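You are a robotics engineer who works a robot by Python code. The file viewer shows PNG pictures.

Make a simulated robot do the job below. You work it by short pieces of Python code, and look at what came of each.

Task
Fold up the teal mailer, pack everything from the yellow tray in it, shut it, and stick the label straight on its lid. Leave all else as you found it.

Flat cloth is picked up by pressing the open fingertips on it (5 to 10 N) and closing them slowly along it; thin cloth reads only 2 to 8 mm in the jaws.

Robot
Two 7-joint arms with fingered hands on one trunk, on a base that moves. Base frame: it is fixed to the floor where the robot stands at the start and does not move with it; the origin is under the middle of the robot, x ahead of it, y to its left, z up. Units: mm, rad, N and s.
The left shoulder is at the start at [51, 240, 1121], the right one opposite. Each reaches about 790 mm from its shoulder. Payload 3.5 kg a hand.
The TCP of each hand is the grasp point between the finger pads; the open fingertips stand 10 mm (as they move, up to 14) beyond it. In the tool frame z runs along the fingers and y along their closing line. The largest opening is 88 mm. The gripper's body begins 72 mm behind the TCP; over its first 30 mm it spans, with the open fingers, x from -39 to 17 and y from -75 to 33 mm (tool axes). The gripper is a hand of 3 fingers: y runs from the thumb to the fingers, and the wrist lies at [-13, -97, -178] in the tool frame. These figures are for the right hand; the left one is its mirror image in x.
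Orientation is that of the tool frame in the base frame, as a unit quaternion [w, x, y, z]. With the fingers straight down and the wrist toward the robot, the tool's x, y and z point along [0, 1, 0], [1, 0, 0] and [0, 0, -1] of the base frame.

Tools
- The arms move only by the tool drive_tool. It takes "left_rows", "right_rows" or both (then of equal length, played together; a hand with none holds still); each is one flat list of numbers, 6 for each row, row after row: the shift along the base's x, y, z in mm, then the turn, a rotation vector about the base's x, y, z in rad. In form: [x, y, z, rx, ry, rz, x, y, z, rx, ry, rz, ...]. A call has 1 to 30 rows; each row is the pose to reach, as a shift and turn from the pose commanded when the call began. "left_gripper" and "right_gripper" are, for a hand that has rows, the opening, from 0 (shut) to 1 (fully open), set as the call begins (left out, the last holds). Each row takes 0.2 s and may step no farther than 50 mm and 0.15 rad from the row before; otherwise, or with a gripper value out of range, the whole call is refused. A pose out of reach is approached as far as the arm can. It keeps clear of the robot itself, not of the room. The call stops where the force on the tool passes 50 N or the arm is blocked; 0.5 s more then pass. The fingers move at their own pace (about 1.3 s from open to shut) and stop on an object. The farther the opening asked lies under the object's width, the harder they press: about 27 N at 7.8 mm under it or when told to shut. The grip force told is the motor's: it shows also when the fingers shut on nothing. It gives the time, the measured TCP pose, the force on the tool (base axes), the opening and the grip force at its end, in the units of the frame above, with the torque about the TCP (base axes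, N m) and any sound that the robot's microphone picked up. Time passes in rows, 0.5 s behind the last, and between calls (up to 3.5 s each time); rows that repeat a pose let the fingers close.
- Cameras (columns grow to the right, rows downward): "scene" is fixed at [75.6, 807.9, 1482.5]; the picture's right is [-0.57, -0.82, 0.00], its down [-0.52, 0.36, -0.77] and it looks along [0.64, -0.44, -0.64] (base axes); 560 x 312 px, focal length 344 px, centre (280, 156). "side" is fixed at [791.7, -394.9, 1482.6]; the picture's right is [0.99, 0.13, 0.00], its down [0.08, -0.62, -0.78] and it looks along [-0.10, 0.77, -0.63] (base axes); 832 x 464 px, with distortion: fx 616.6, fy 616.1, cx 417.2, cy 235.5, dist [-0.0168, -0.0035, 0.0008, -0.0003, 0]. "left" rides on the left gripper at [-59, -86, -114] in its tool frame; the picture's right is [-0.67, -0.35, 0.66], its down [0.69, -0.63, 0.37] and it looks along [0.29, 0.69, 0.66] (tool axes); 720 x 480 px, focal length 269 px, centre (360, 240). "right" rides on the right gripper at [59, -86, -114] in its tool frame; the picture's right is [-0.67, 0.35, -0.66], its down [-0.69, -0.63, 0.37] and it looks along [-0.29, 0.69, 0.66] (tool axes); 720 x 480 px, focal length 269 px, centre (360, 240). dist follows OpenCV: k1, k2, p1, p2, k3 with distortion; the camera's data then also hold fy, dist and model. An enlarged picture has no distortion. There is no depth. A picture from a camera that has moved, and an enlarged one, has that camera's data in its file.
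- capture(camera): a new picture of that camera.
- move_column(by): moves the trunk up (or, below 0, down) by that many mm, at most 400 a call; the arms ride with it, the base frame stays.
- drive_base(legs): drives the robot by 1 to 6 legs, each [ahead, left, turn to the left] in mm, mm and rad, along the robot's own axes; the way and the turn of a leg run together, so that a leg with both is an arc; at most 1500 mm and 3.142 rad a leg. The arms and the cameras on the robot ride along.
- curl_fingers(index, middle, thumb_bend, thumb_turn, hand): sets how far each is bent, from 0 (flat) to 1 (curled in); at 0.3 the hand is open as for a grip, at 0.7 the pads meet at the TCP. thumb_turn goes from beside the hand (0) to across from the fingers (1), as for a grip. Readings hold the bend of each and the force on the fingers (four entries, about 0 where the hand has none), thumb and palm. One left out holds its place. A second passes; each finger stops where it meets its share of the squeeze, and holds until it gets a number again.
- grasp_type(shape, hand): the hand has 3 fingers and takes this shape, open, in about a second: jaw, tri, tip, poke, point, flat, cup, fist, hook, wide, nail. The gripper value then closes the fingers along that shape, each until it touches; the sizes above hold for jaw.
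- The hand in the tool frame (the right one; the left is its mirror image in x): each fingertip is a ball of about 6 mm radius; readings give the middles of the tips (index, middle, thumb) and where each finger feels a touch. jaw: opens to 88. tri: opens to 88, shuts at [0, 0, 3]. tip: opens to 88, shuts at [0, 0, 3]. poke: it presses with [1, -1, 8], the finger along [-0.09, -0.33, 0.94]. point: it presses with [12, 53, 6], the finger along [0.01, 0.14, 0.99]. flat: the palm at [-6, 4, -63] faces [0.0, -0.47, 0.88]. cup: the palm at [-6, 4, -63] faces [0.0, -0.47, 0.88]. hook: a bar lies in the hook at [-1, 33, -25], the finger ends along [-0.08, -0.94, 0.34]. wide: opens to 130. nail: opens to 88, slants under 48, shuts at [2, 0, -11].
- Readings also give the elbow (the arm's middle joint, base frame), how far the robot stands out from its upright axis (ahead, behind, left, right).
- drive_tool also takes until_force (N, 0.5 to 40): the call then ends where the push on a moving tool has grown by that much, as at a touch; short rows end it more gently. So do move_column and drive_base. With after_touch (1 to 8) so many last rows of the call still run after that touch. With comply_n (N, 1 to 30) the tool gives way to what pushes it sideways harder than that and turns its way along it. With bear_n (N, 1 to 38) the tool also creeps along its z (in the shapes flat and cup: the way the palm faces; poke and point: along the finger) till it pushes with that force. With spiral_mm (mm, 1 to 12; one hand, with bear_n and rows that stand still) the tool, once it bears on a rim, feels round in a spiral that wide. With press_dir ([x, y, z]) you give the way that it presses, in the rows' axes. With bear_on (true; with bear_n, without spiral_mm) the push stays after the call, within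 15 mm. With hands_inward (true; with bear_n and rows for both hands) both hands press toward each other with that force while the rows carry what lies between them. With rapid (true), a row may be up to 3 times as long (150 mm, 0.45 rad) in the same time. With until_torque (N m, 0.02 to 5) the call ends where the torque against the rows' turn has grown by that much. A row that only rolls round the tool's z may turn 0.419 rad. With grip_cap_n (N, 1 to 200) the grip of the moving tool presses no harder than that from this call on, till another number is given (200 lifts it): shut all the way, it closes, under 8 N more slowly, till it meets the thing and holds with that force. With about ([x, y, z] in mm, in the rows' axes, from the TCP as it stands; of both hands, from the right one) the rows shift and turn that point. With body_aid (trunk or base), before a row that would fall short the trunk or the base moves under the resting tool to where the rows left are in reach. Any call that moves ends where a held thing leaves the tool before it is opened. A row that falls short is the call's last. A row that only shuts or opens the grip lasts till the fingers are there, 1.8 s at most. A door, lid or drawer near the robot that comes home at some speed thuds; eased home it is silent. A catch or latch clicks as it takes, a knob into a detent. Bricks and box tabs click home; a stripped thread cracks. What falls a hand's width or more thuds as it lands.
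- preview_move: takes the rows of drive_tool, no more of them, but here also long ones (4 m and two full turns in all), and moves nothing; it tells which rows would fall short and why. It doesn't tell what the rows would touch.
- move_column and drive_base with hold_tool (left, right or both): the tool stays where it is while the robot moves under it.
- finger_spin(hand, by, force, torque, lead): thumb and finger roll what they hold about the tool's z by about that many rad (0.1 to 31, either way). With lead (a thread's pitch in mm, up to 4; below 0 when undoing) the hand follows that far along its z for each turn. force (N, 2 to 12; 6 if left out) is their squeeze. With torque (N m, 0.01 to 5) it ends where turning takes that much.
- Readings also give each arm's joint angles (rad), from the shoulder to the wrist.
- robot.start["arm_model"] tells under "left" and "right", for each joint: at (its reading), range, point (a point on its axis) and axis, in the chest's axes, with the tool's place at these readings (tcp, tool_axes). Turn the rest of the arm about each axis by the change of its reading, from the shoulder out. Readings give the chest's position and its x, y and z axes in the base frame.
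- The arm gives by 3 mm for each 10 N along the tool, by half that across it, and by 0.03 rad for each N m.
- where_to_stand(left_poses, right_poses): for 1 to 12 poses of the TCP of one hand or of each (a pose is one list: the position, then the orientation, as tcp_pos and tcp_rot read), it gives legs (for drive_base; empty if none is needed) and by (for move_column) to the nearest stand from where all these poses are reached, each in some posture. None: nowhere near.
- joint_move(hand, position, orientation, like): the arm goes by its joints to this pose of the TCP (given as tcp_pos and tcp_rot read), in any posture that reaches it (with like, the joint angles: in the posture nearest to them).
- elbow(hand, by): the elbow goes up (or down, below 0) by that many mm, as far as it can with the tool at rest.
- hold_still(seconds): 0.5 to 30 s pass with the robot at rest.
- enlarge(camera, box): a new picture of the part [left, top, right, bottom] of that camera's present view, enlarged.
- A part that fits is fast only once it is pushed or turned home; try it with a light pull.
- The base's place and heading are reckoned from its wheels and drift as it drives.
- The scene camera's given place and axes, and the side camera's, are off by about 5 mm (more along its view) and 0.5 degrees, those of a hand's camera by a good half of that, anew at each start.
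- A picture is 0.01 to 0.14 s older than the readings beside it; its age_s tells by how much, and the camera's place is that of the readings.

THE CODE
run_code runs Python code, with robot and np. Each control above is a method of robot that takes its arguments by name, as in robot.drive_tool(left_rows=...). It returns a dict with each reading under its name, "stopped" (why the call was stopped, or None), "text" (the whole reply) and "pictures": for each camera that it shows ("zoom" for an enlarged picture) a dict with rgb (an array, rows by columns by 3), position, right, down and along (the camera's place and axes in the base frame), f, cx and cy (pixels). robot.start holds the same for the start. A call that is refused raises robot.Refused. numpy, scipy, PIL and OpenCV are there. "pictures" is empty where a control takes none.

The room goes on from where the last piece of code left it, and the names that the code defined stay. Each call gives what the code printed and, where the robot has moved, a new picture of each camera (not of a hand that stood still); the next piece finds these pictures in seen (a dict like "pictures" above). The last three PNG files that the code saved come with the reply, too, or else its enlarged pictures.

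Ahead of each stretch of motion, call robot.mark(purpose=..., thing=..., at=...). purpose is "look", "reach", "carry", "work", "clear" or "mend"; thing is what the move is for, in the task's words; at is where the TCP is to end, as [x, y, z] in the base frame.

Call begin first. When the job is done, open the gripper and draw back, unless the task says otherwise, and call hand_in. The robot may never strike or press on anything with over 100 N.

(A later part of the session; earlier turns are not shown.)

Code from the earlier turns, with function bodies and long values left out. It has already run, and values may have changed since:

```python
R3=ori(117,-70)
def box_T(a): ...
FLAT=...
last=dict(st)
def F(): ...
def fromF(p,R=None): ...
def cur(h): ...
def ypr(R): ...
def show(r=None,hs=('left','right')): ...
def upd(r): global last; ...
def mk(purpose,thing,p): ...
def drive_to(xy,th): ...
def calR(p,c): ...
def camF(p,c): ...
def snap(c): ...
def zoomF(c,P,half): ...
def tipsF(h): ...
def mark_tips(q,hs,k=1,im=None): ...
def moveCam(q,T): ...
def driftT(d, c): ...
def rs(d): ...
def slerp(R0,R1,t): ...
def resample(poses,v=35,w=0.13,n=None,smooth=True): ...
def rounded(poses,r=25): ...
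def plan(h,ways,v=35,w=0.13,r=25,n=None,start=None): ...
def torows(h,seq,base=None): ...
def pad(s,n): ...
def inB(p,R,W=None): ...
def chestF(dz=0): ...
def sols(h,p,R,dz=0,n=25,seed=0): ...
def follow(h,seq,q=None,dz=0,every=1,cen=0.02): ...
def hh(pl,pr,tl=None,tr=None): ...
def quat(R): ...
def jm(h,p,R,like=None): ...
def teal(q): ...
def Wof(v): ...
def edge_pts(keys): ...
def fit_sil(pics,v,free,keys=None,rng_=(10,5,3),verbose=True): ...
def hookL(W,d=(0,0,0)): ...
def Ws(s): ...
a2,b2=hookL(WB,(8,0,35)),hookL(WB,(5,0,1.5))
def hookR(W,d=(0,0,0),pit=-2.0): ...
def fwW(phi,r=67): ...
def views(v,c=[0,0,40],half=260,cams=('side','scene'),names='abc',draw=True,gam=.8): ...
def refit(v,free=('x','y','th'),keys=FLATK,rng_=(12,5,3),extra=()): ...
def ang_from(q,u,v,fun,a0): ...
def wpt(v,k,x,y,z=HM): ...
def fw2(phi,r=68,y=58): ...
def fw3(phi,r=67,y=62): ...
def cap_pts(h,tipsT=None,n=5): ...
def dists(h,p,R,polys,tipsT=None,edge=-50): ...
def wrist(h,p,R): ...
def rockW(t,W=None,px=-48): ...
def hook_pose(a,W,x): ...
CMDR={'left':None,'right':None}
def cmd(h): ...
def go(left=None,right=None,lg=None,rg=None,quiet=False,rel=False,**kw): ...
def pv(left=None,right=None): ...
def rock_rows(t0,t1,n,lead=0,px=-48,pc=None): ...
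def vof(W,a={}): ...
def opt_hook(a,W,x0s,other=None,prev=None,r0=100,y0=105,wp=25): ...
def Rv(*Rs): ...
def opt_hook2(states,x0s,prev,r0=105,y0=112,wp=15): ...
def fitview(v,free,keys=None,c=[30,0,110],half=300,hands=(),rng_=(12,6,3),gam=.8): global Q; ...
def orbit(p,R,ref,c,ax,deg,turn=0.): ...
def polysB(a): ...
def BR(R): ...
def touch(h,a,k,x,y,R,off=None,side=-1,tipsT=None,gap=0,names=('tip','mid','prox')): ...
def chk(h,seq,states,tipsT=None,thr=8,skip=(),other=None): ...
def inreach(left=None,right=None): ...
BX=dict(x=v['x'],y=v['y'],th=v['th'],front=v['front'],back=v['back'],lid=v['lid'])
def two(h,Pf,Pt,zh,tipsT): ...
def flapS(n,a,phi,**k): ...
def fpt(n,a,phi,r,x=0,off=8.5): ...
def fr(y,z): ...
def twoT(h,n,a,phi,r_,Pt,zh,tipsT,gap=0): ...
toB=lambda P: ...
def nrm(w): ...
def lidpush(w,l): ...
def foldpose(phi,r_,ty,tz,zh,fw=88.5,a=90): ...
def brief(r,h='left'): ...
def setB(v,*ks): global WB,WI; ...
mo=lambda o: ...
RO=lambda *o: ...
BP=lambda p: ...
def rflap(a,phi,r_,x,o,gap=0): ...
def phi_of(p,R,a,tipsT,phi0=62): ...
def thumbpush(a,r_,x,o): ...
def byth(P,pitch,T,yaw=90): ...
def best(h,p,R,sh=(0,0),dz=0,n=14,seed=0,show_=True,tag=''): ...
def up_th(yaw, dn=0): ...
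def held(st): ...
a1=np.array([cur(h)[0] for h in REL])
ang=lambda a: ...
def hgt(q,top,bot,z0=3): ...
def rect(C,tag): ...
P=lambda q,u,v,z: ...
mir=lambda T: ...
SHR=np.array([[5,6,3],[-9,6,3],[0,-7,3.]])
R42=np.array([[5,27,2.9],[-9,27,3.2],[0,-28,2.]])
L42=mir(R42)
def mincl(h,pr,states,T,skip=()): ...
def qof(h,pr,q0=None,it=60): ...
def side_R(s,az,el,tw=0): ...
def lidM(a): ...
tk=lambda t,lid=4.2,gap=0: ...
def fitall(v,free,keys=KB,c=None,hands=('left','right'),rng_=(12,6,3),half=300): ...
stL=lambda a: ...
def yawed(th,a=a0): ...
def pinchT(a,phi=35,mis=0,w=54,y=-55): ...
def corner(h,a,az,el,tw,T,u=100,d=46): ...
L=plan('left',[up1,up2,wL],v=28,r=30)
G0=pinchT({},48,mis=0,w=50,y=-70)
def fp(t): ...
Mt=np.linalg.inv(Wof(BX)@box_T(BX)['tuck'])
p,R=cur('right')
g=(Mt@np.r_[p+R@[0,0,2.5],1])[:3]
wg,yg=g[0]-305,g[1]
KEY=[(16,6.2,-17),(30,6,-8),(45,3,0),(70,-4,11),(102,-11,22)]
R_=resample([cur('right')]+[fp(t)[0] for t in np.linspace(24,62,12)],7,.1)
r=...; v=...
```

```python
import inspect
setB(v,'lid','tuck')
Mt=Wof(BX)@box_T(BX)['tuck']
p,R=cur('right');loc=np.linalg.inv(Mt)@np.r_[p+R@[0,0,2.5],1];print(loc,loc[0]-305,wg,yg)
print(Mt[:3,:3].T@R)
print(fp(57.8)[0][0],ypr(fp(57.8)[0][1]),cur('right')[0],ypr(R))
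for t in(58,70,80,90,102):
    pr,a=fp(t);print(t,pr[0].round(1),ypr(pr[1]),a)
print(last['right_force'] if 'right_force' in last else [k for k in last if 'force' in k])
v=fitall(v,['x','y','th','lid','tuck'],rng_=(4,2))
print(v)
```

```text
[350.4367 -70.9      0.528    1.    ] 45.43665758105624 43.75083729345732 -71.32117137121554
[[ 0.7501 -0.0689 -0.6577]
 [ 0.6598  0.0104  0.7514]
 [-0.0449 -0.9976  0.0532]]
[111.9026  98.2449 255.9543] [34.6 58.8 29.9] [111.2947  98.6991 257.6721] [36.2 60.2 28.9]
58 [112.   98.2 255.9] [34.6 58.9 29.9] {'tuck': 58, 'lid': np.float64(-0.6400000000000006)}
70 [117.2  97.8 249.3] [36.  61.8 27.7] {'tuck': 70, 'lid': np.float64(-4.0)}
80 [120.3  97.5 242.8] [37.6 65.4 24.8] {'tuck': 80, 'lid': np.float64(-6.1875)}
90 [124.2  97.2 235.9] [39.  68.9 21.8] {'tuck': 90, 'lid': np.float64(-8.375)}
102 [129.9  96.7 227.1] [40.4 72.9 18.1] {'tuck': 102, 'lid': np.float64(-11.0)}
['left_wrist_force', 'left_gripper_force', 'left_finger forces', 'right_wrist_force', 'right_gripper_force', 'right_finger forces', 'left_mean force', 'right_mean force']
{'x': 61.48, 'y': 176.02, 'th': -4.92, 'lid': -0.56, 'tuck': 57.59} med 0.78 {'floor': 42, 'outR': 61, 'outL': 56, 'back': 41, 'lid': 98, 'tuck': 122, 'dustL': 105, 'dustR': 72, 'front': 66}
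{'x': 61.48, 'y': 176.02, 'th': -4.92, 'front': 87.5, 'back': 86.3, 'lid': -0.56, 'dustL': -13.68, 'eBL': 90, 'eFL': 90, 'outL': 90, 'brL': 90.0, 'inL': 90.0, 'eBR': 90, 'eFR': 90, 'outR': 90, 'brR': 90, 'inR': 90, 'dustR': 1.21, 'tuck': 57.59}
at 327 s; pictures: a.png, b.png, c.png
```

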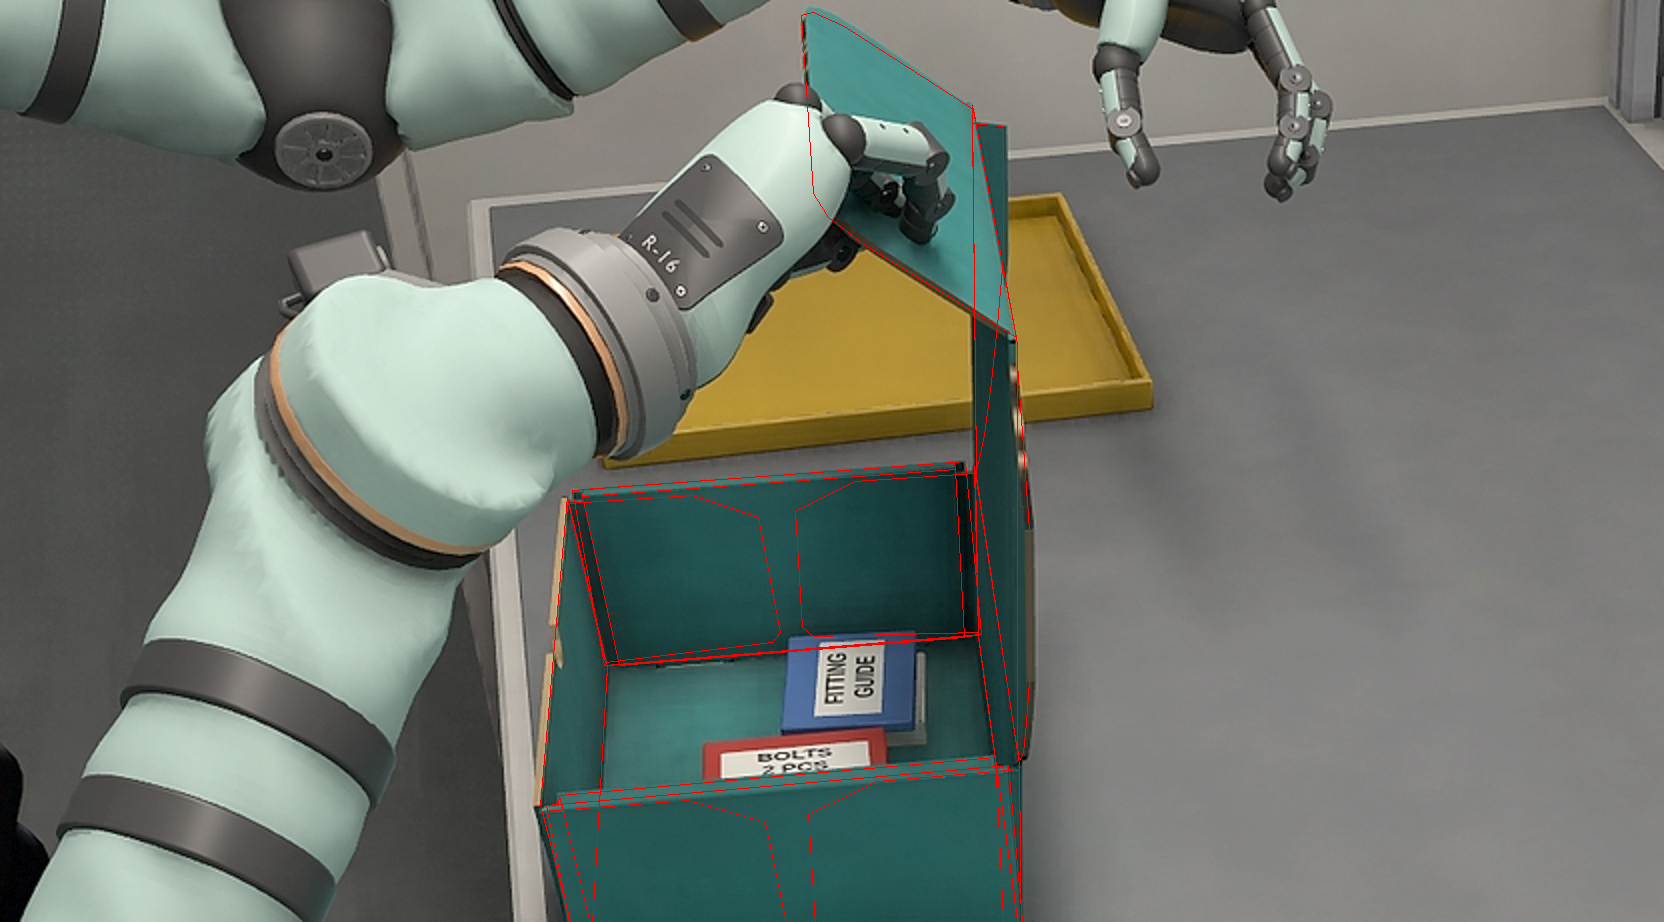

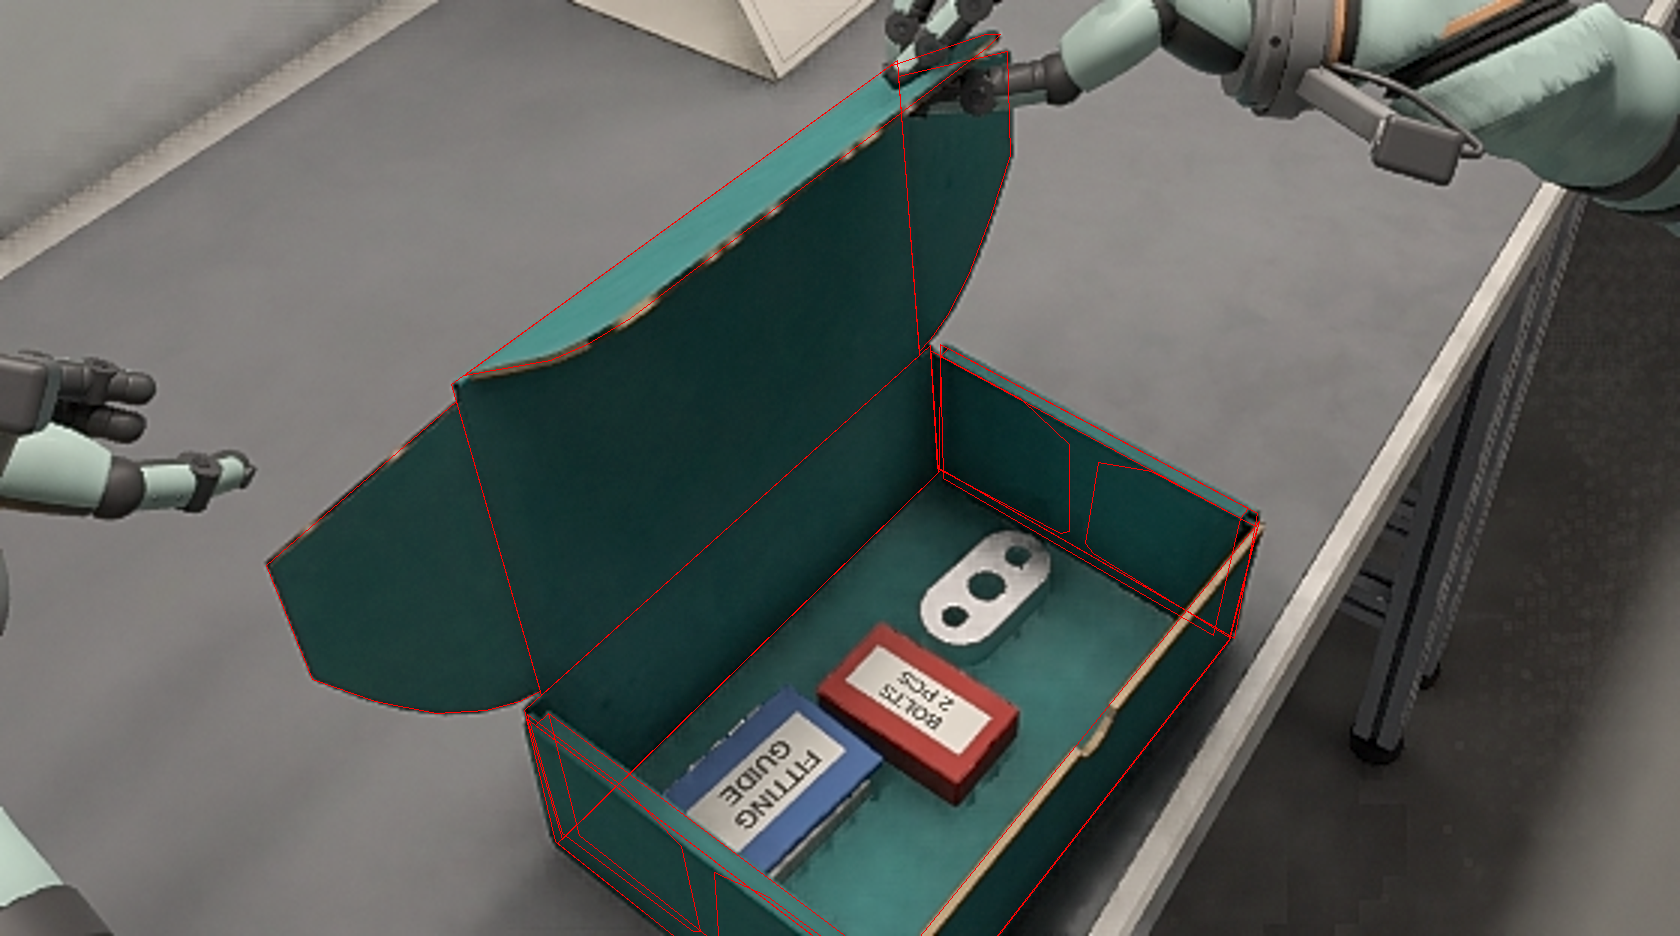

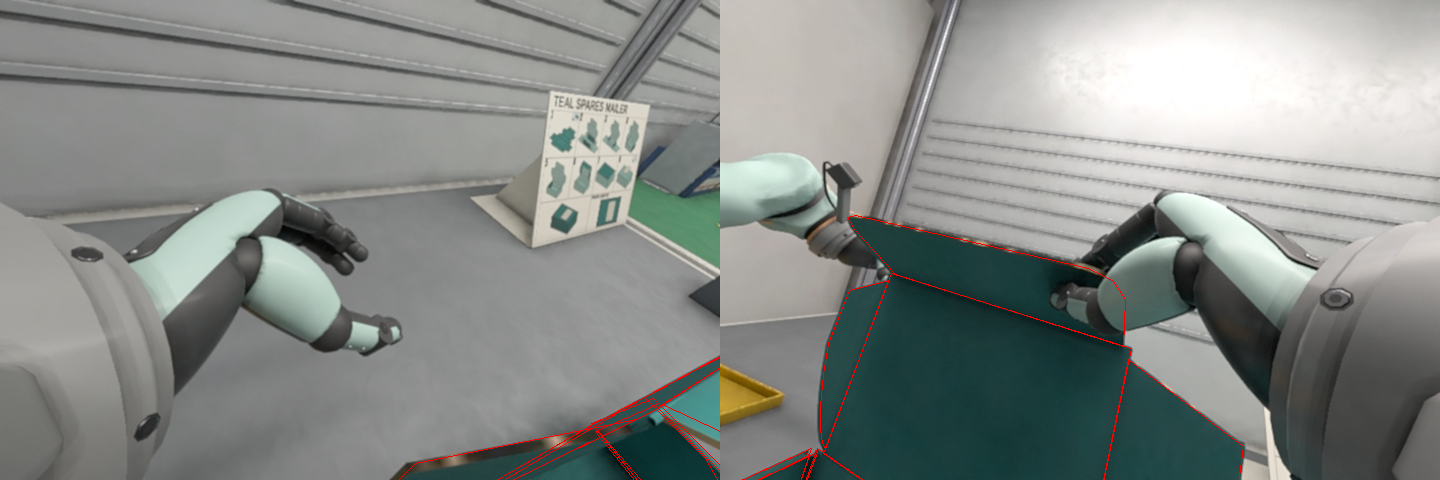

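```python
print(last['right_wrist_force'],cmd('right')[0],ypr(cmd('right')[1]))
ts=np.arange(66,91,4.0);seq=[fp(t)[0] for t in ts];sts=[fp(t)[1] for t in ts]
chk('right',seq[::3],sts[::3],SHR,8)
print(inreach(None,seq))
mk('work','tuck flap of the teal mailer',seq[-1][0])
r=go(right=seq)
v=fitall({**v,'tuck':85,'lid':-7},['x','y','th','lid','tuck'],rng_=(12,6,3))
```

```text
[-1.4, 1.0, 10.2] [112.2819  97.4708 253.3846] [35.7 59.9 29.1]
0 [115.  98. 252.] [35.6 60.8 28.4] {'tuck:tip1': -2.8, 'tuck:ttip': -1.6, 'tuck:tip0': -1.1, 'tuck:thumb': 1.4, 'tuck:mid0': 7.7} 
1 [120.  98. 244.] [37.3 64.7 25.4] {'tuck:tip1': -3.4, 'tuck:ttip': -1.7, 'tuck:tip0': -1.0, 'tuck:thumb': 0.5} 
2 [124.  97. 236.] [39.  68.9 21.8] {'tuck:tip1': -4.0, 'tuck:ttip': -1.8, 'tuck:tip0': -0.9, 'tuck:thumb': -0.4} 
preview 7 ['every row is in reach']
True
rows 7 ['right_touch: [[6.2, -2.2, 4.2], [-11.7, 3.4, 6.6], [3.4, -4.9, 2.4]]']
t 328.8 stopped: None {}
  left tcp [262.4 315.8 184.2] ypr [  0.1  -5.8 -54.7] F [-0.7  0.2 -0.5] w 41.8 gf 0.1 ff [0.0, 0.0, 0.1, 0.0, 0.0, 0.1] q [ 1.    0.47 -0.03  1.09  1.62 -1.44  0.85]
     tips [[(289.1), (307.5), (184.7)], [(288.7), (316.3), (173.6)], [(234.5), (315.5), (183.9)]]
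  right tcp [123.7  98.  239.8] ypr [39.1 69.  21.5] F [-0.6 -1.1  7.3] w 0.0 gf 14.5 ff [10.7, 9.5, 0.0, 0.0, 12.8, 0.0] q [ 0.47  0.55 -0.39  2.08  0.12 -0.38  1.13]
     tips [[(121.5), (105.0), (242.2)], [(134.8), (92.9), (240.2)], [(119.7), (101.1), (233.3)]]
{'x': 63.15, 'y': 175.58, 'th': -5.09, 'lid': -8.09, 'tuck': 88.34} med 1.02 {'floor': 41, 'outR': 48, 'outL': 39, 'back': 24, 'lid': 105, 'tuck': 152, 'dustL': 109, 'dustR': 60, 'front': 45}
at 329 s; pictures: scene, right, side, a.png, b.png, c.png
```

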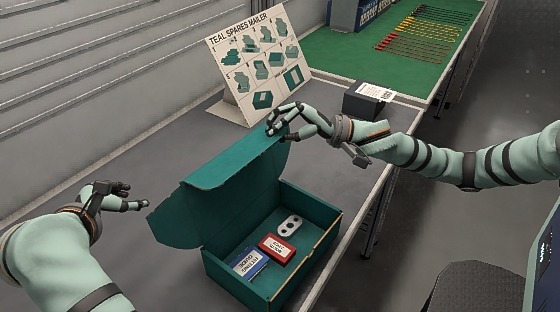

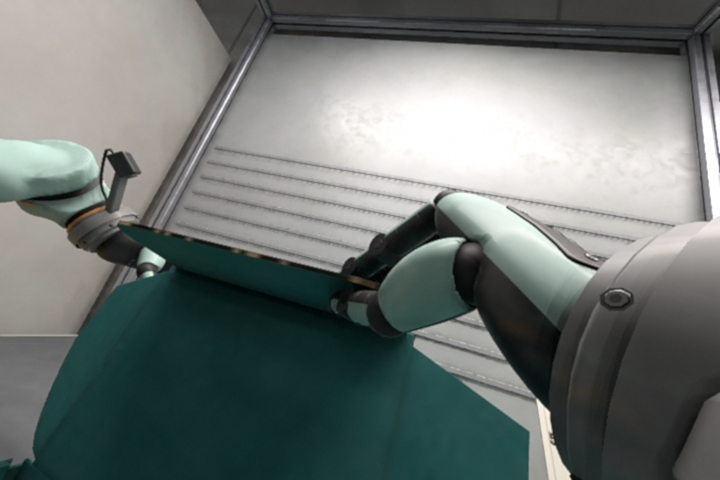

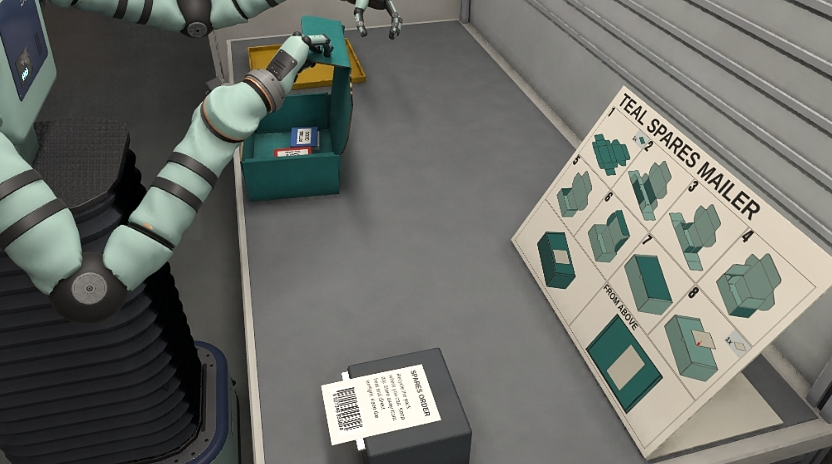

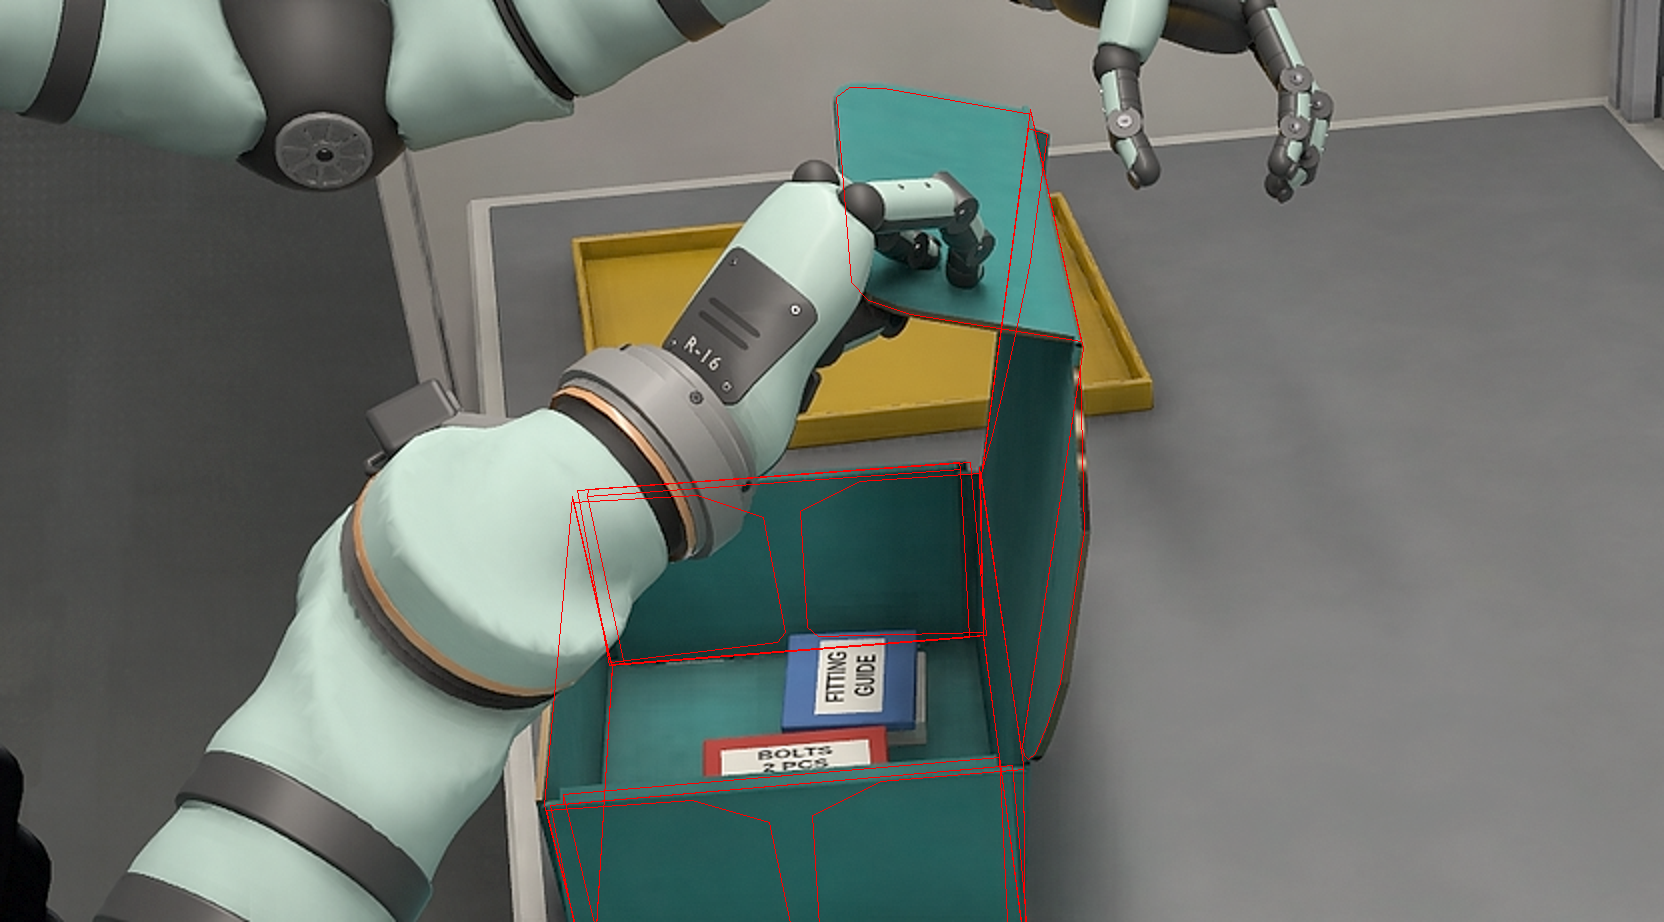

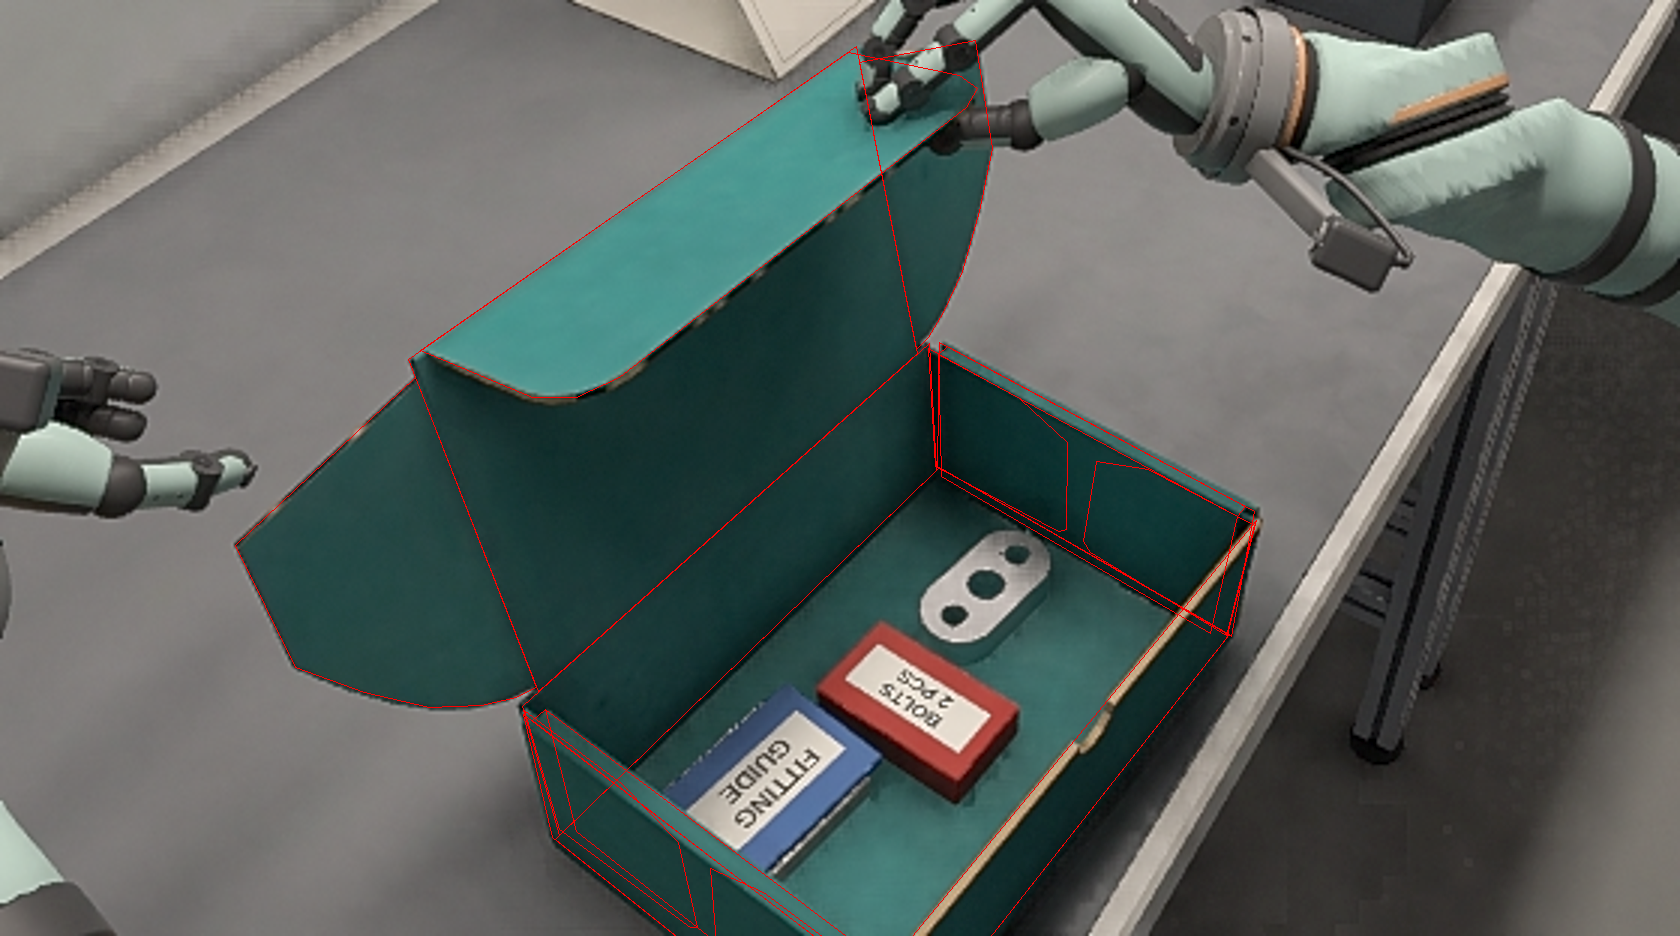

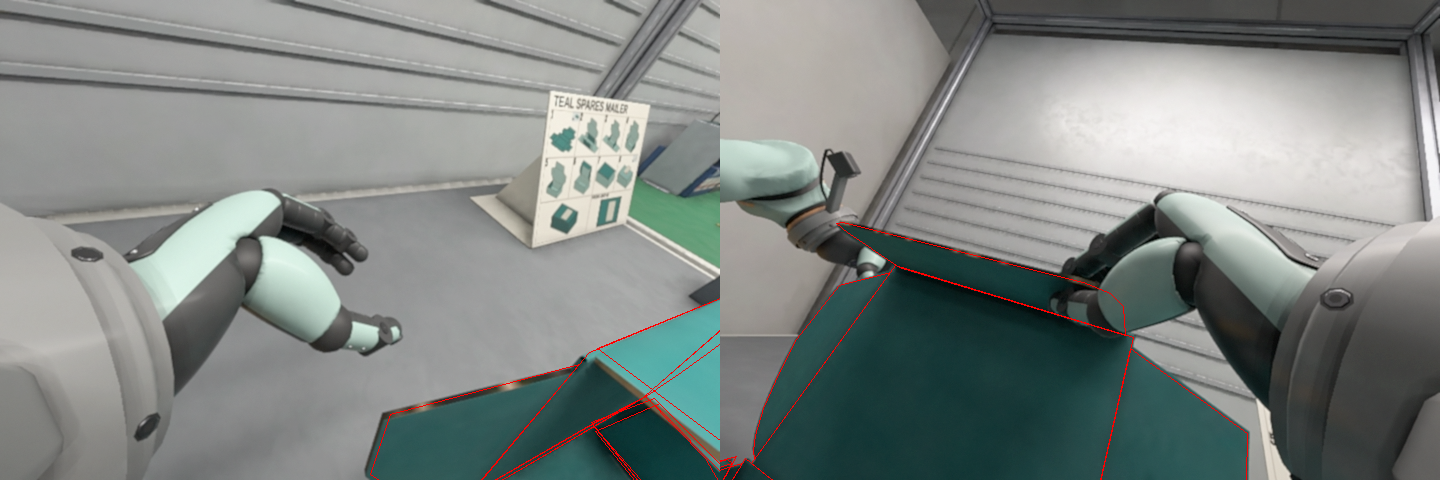

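```python
KEY=[(16,6.2,-17),(30,6,-8),(45,3,0),(70,-4,11),(102,-11,22),(116,-13.5,27)]
ts=np.arange(94,115,4.0);seq=[fp(t)[0] for t in ts];sts=[fp(t)[1] for t in ts]
chk('right',seq,sts,SHR,8)
follow('right',seq)
print(inreach(None,seq))
print(last['right_wrist_force'],last['right_wrist_torque'] if 'right_wrist_torque' in last else [k for k in last if 'torque' in k])
```

```text
0 [126.  97. 233.] [39.5 70.3 20.6] {'tuck:tip1': -4.3, 'tuck:ttip': -1.9, 'tuck:tip0': -0.8, 'tuck:thumb': -0.8} 
1 [128.  97. 230.] [39.9 71.6 19.3] {'tuck:tip1': -4.5, 'tuck:ttip': -1.9, 'tuck:thumb': -1.1, 'tuck:tip0': -0.8} 
2 [130.  97. 227.] [40.4 72.9 18.1] {'tuck:tip1': -4.7, 'tuck:ttip': -2.0, 'tuck:thumb': -1.7, 'tuck:tip0': -0.8} 
3 [132.  97. 224.] [40.8 74.3 16.8] {'tuck:tip1': -4.9, 'tuck:thumb': -2.3, 'tuck:ttip': -2.0, 'tuck:tip0': -0.8} 
4 [133.  96. 221.] [41.1 75.6 15.4] {'tuck:tip1': -5.1, 'tuck:thumb': -3.0, 'tuck:ttip': -2.1, 'tuck:tip0': -0.7} 
5 [136.  96. 218.] [41.5 76.9 14.1] {'tuck:tip1': -5.3, 'tuck:thumb': -3.7, 'tuck:ttip': -2.2, 'tuck:tip0': -0.7, 'tuck:mid1': 7.8} 
   0 [ 0.46  0.52 -0.39  2.04  0.09 -0.31  1.08] m 0.47 err 0 elb [-231. -198.   83.]
   1 [ 0.45  0.51 -0.39  2.02  0.06 -0.26  1.04] m 0.5 err 0 elb [-233. -194.   79.]
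   2 [ 0.44  0.49 -0.38  1.99  0.04 -0.2   1.01] m 0.52 err 0 elb [-235. -190.   76.]
   3 [ 0.43  0.47 -0.38  1.96  0.01 -0.14  0.97] m 0.55 err 0 elb [-237. -186.   74.]
   4 [ 0.43  0.46 -0.37  1.94 -0.02 -0.08  0.93] m 0.58 err 0 elb [-239. -182.   71.]
   5 [ 0.42  0.44 -0.37  1.91 -0.05 -0.02  0.9 ] m 0.61 err 0 elb [-240. -178.   69.]
preview 6 ['every row is in reach']
True
[-0.1, -1.2, 7.3] ['left_ft_torque', 'right_ft_torque']
at 329 s; pictures: scene, side
```

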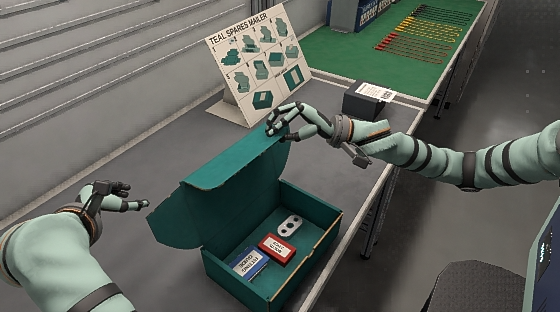

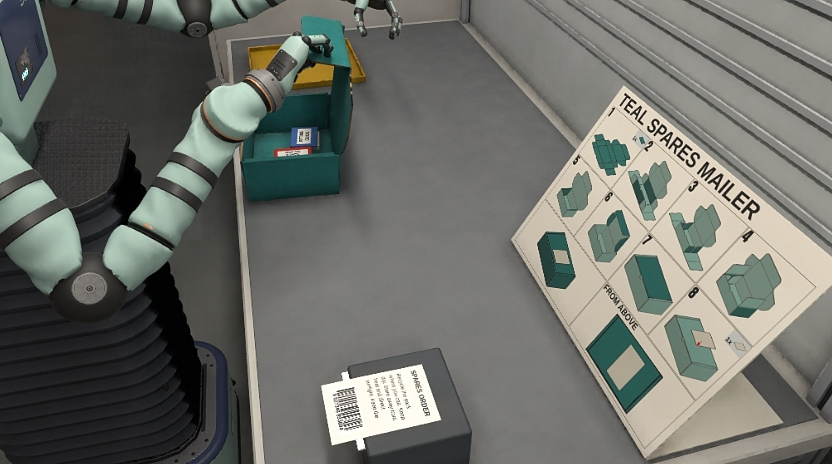

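```python
seq=[fp(t)[0] for t in (94,98,102,106,110)]
mk('work','tuck flap of the teal mailer',seq[-1][0])
r=go(right=seq)
v=fitall({**v,'tuck':108,'lid':-12,'x':61.5},['x','y','th','lid','tuck'],rng_=(12,6,3))
```

```text
rows 5 ['right_touch: [[3.4, -1.5, 4.4], [-13.7, 5.2, 7.9], [0.9, -4.7, 1.7]]']
t 330.4 stopped: None {}
  left tcp [262.4 317.  183.4] ypr [  0.1  -5.8 -54.7] F [-1.2 -0.2  0. ] w 41.8 gf 0.0 ff [0.0, 0.0, 0.1, 0.0, 0.0, 0.0] q [ 1.    0.47 -0.03  1.09  1.62 -1.44  0.85]
     tips [[(289.0), (308.7), (183.9)], [(288.7), (317.5), (172.8)], [(234.5), (316.8), (183.1)]]
  right tcp [133.1  98.6 225.1] ypr [41.5 76.  15.1] F [1.5 2.5 9.6] w 0.0 gf 14.0 ff [9.2, 15.4, 0.0, 0.1, 14.0, 0.0] q [ 0.42  0.47 -0.37  1.96 -0.06 -0.08  0.99]
     tips [[(133.5), (103.9), (225.9)], [(144.9), (92.9), (228.2)], [(131.1), (100.2), (215.7)]]
{'x': 64.65, 'y': 175.48, 'th': -5.02, 'lid': -12.24, 'tuck': 106.84} med 0.83 {'floor': 42, 'outR': 38, 'outL': 31, 'back': 19, 'lid': 112, 'tuck': 170, 'dustL': 101, 'dustR': 61, 'front': 36}
at 330 s; pictures: scene, right, side, a.png, b.png, c.png
```

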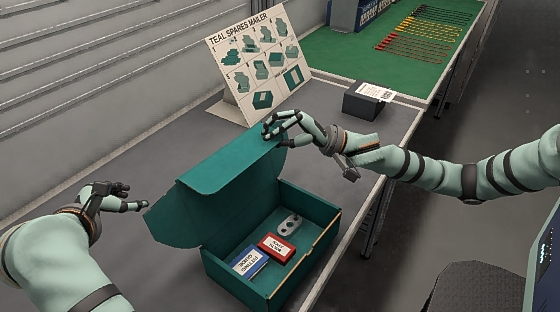

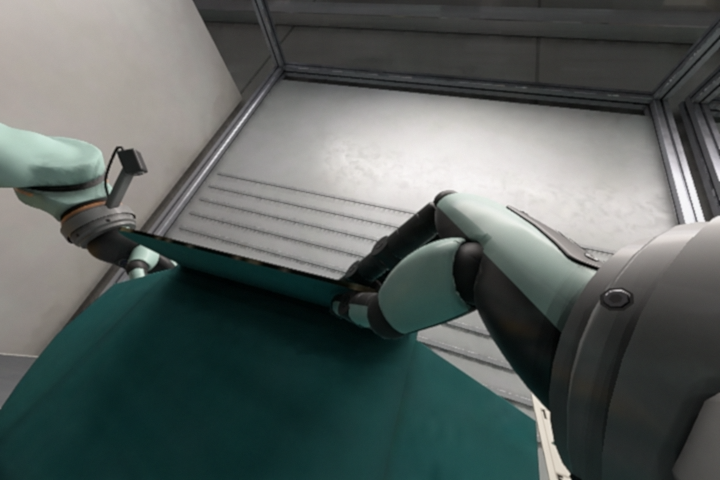

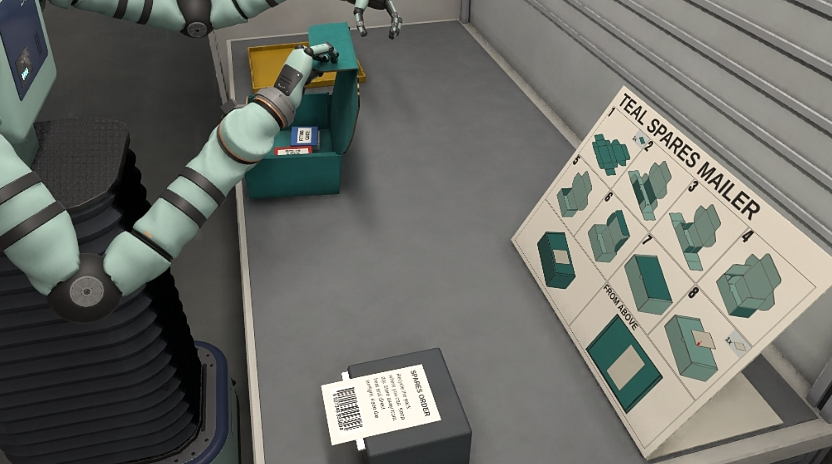

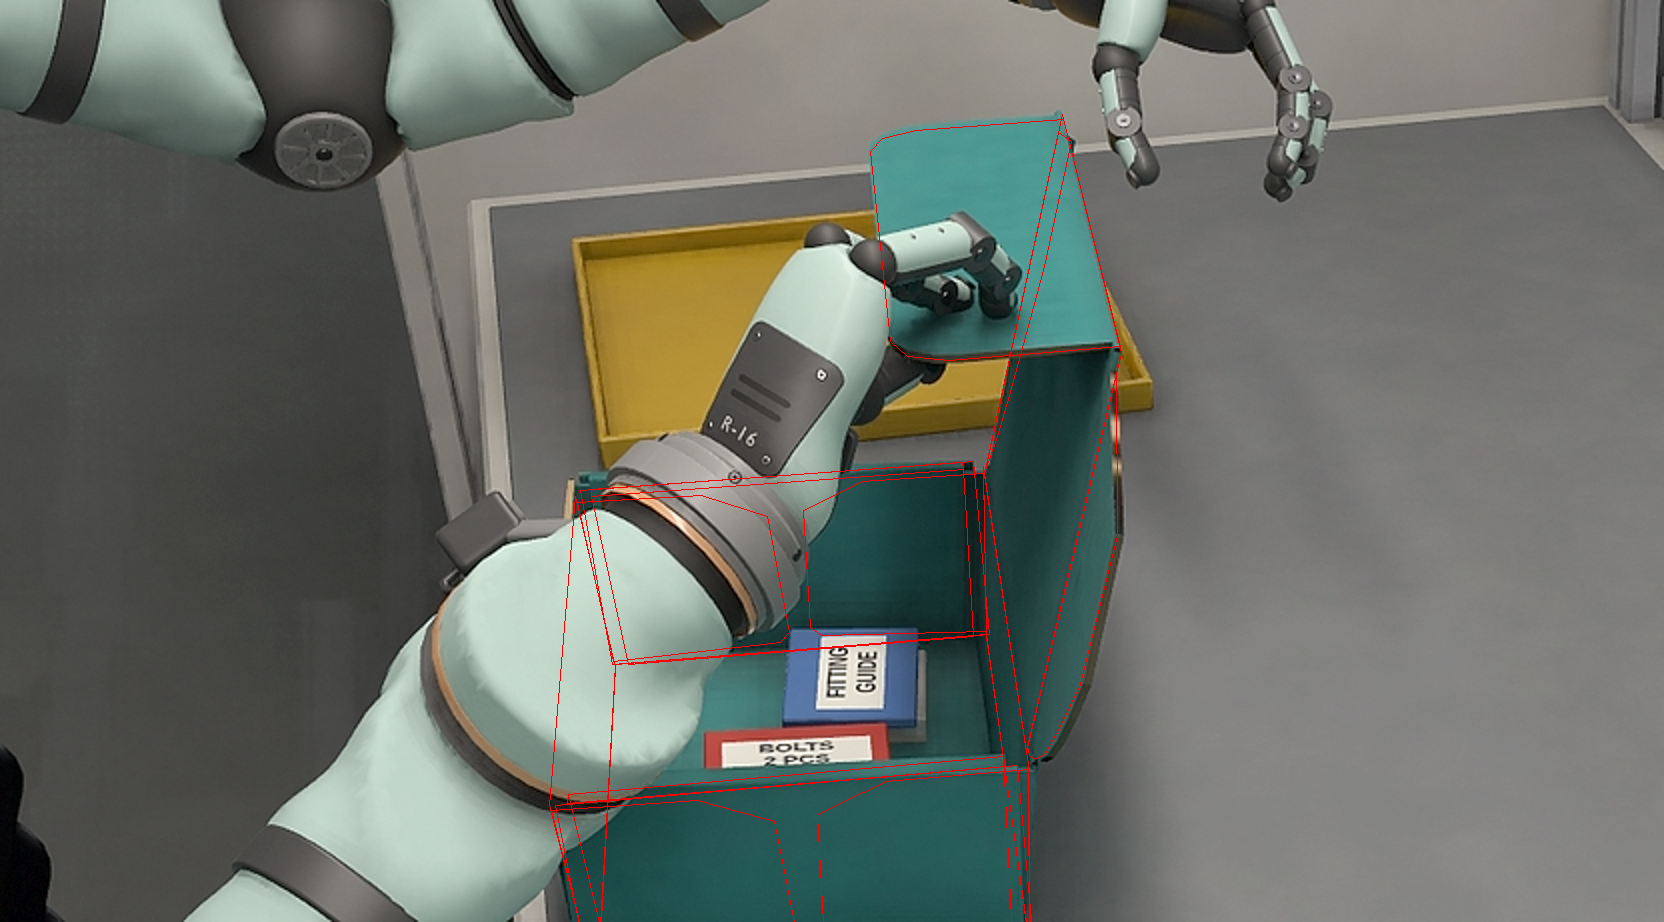

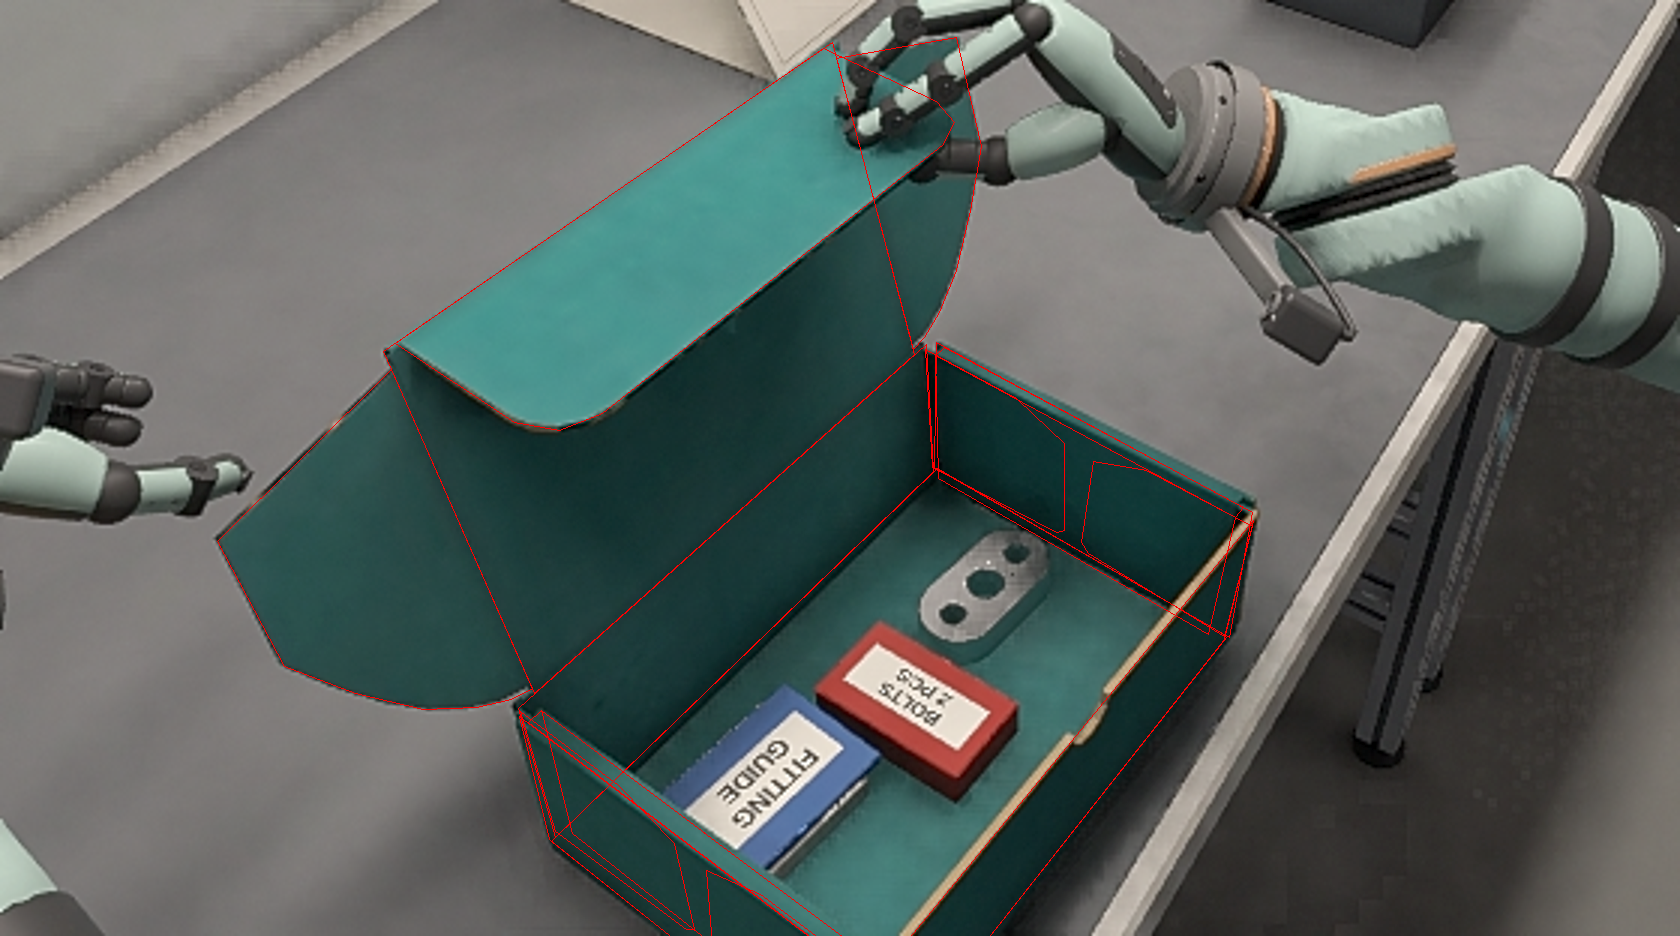

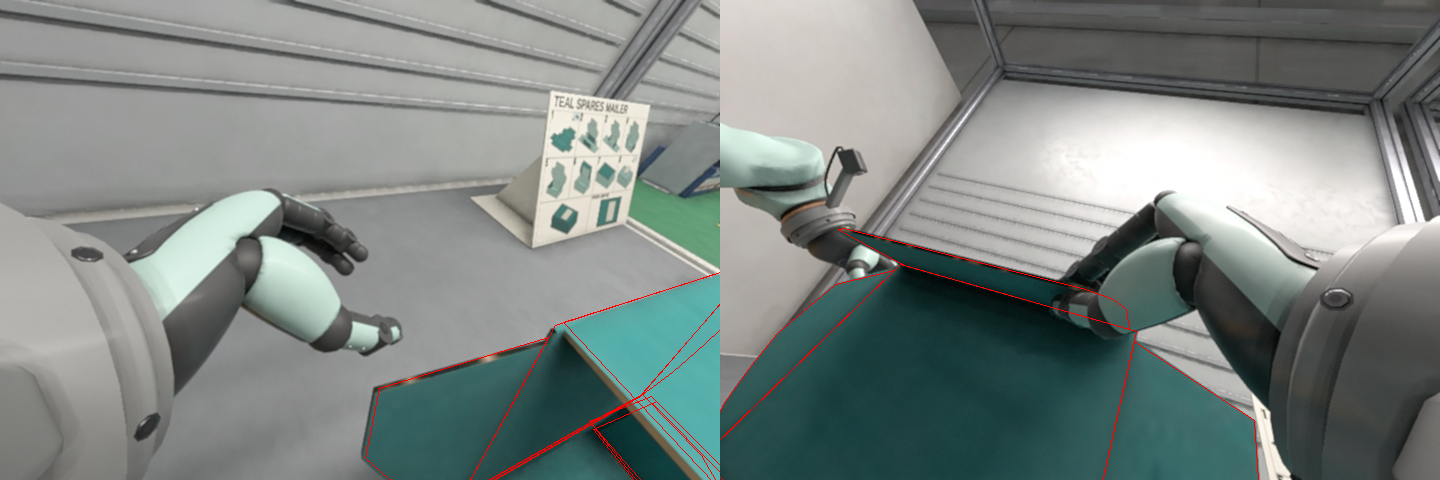

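```python
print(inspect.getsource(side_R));print(R42,L42,FLAT['dustR'].round(1).tolist(),FLAT['tuck'].round(1).tolist())
a1={'tuck':88,'lid':-6};a2={'tuck':70,'lid':-1};a3={'tuck':63,'lid':1}
w1=pinchT(a1,48,mis=14,w=wg+2,y=yg);w2=pinchT(a2,48,mis=6,w=wg+6,y=yg-4)
R3=w2[1];w3=(w2[0]-R3[:,2]*25+np.array([0,-12,4]),R3)
w4=(w3[0]+np.array([-5,-55,14]),slerp(R3,BR(side_R(-1,0,35,0)),0.12))
seq=resample(rounded([cur('right'),w1,w2,w3,w4],12),v=14,w=0.1)
sts=[a1,a1,a2,a2]+[a3]*(len(seq)-4)
chk('right',seq,sts,R42,12)
for s in seq[4:]:
    print(mincl('right',s,[{'tuck':t,'lid':l} for t in(55,62,70) for l in(-4,1,6)],R42))
print(inreach(None,seq))
```

```text
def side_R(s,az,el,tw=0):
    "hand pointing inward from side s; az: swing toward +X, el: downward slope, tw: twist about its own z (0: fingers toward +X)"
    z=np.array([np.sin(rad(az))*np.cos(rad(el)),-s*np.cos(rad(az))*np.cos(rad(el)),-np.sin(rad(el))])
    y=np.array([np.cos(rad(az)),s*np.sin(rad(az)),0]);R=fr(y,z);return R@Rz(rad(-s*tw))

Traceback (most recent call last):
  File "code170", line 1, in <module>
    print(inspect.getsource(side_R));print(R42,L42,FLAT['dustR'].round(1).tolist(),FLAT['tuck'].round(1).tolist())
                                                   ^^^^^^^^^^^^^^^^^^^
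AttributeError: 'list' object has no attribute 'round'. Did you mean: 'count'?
at 330 s; pictures: none, as the robot has not moved
```

```python
print(np.round(R42,1),np.round(L42,1),np.round(FLAT['dustR'],1).tolist(),np.round(FLAT['tuck'],1).tolist())
a1={'tuck':88,'lid':-6};a2={'tuck':70,'lid':-1};a3={'tuck':63,'lid':1}
w1=pinchT(a1,48,mis=14,w=wg+2,y=yg);w2=pinchT(a2,48,mis=6,w=wg+6,y=yg-4)
R3=w2[1];w3=(w2[0]-R3[:,2]*25+np.array([0,-12,4]),R3)
w4=(w3[0]+np.array([-5,-55,14]),slerp(R3,BR(side_R(-1,0,35,0)),0.12))
seq=resample(rounded([cur('right'),w1,w2,w3,w4],12),v=14,w=0.1)
sts=[a1,a1,a2,a2]+[a3]*(len(seq)-4)
chk('right',seq,sts,R42,12)
for s in seq[4:]:
    print(mincl('right',s,[{'tuck':t,'lid':l} for t in(55,62,70) for l in(-4,1,6)],R42))
print(inreach(None,seq))
```

```text
[[  5.   27.    2.9]
 [ -9.   27.    3.2]
 [  0.  -28.    2. ]] [[ -5.   27.    2.9]
 [  9.   27.    3.2]
 [ -0.  -28.    2. ]] [[157.5, -110.0], [298.0, -110.0], [274.0, -178.3], [221.0, -178.3], [197.0, -163.0], [176.0, -146.0], [164.0, -130.0], [158.5, -118.0]] [[305, -105], [360, -105], [373, -99], [378, -86], [378, 86], [373, 99], [360, 105], [305, 105]]
0 [122.  98. 233.] [40.7 73.6 17.4] {} 
1 [112.  97. 241.] [39.8 71.1 19.8] {} 
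2 [103.  93. 249.] [39.  68.9 21.8] {} 
3 [ 96.  84. 255.] [38.8 68.3 22.3] {} 
4 [ 91.  73. 260.] [38.8 68.3 22.3] {} 
5 [ 87.  61. 264.] [38.6 67.8 22.8] {} 
6 [ 85.  49. 267.] [38.3 66.8 24. ] {} 
7 [ 84.  36. 270.] [37.9 65.6 25.2] {} 
8 [ 83.  23. 274.] [37.5 64.4 26.5] {} 
9 [ 82.  11. 277.] [37.  63.2 27.7] {} 
(0.8, 'tuck:tip0')
(0.3, 'tuck:ttip')
(10.2, 'tuck:ttip')
(22.6, 'tuck:ttip')
(99, '')
(99, '')
preview 10 ['every row is in reach']
True
at 330 s; pictures: scene, side
```

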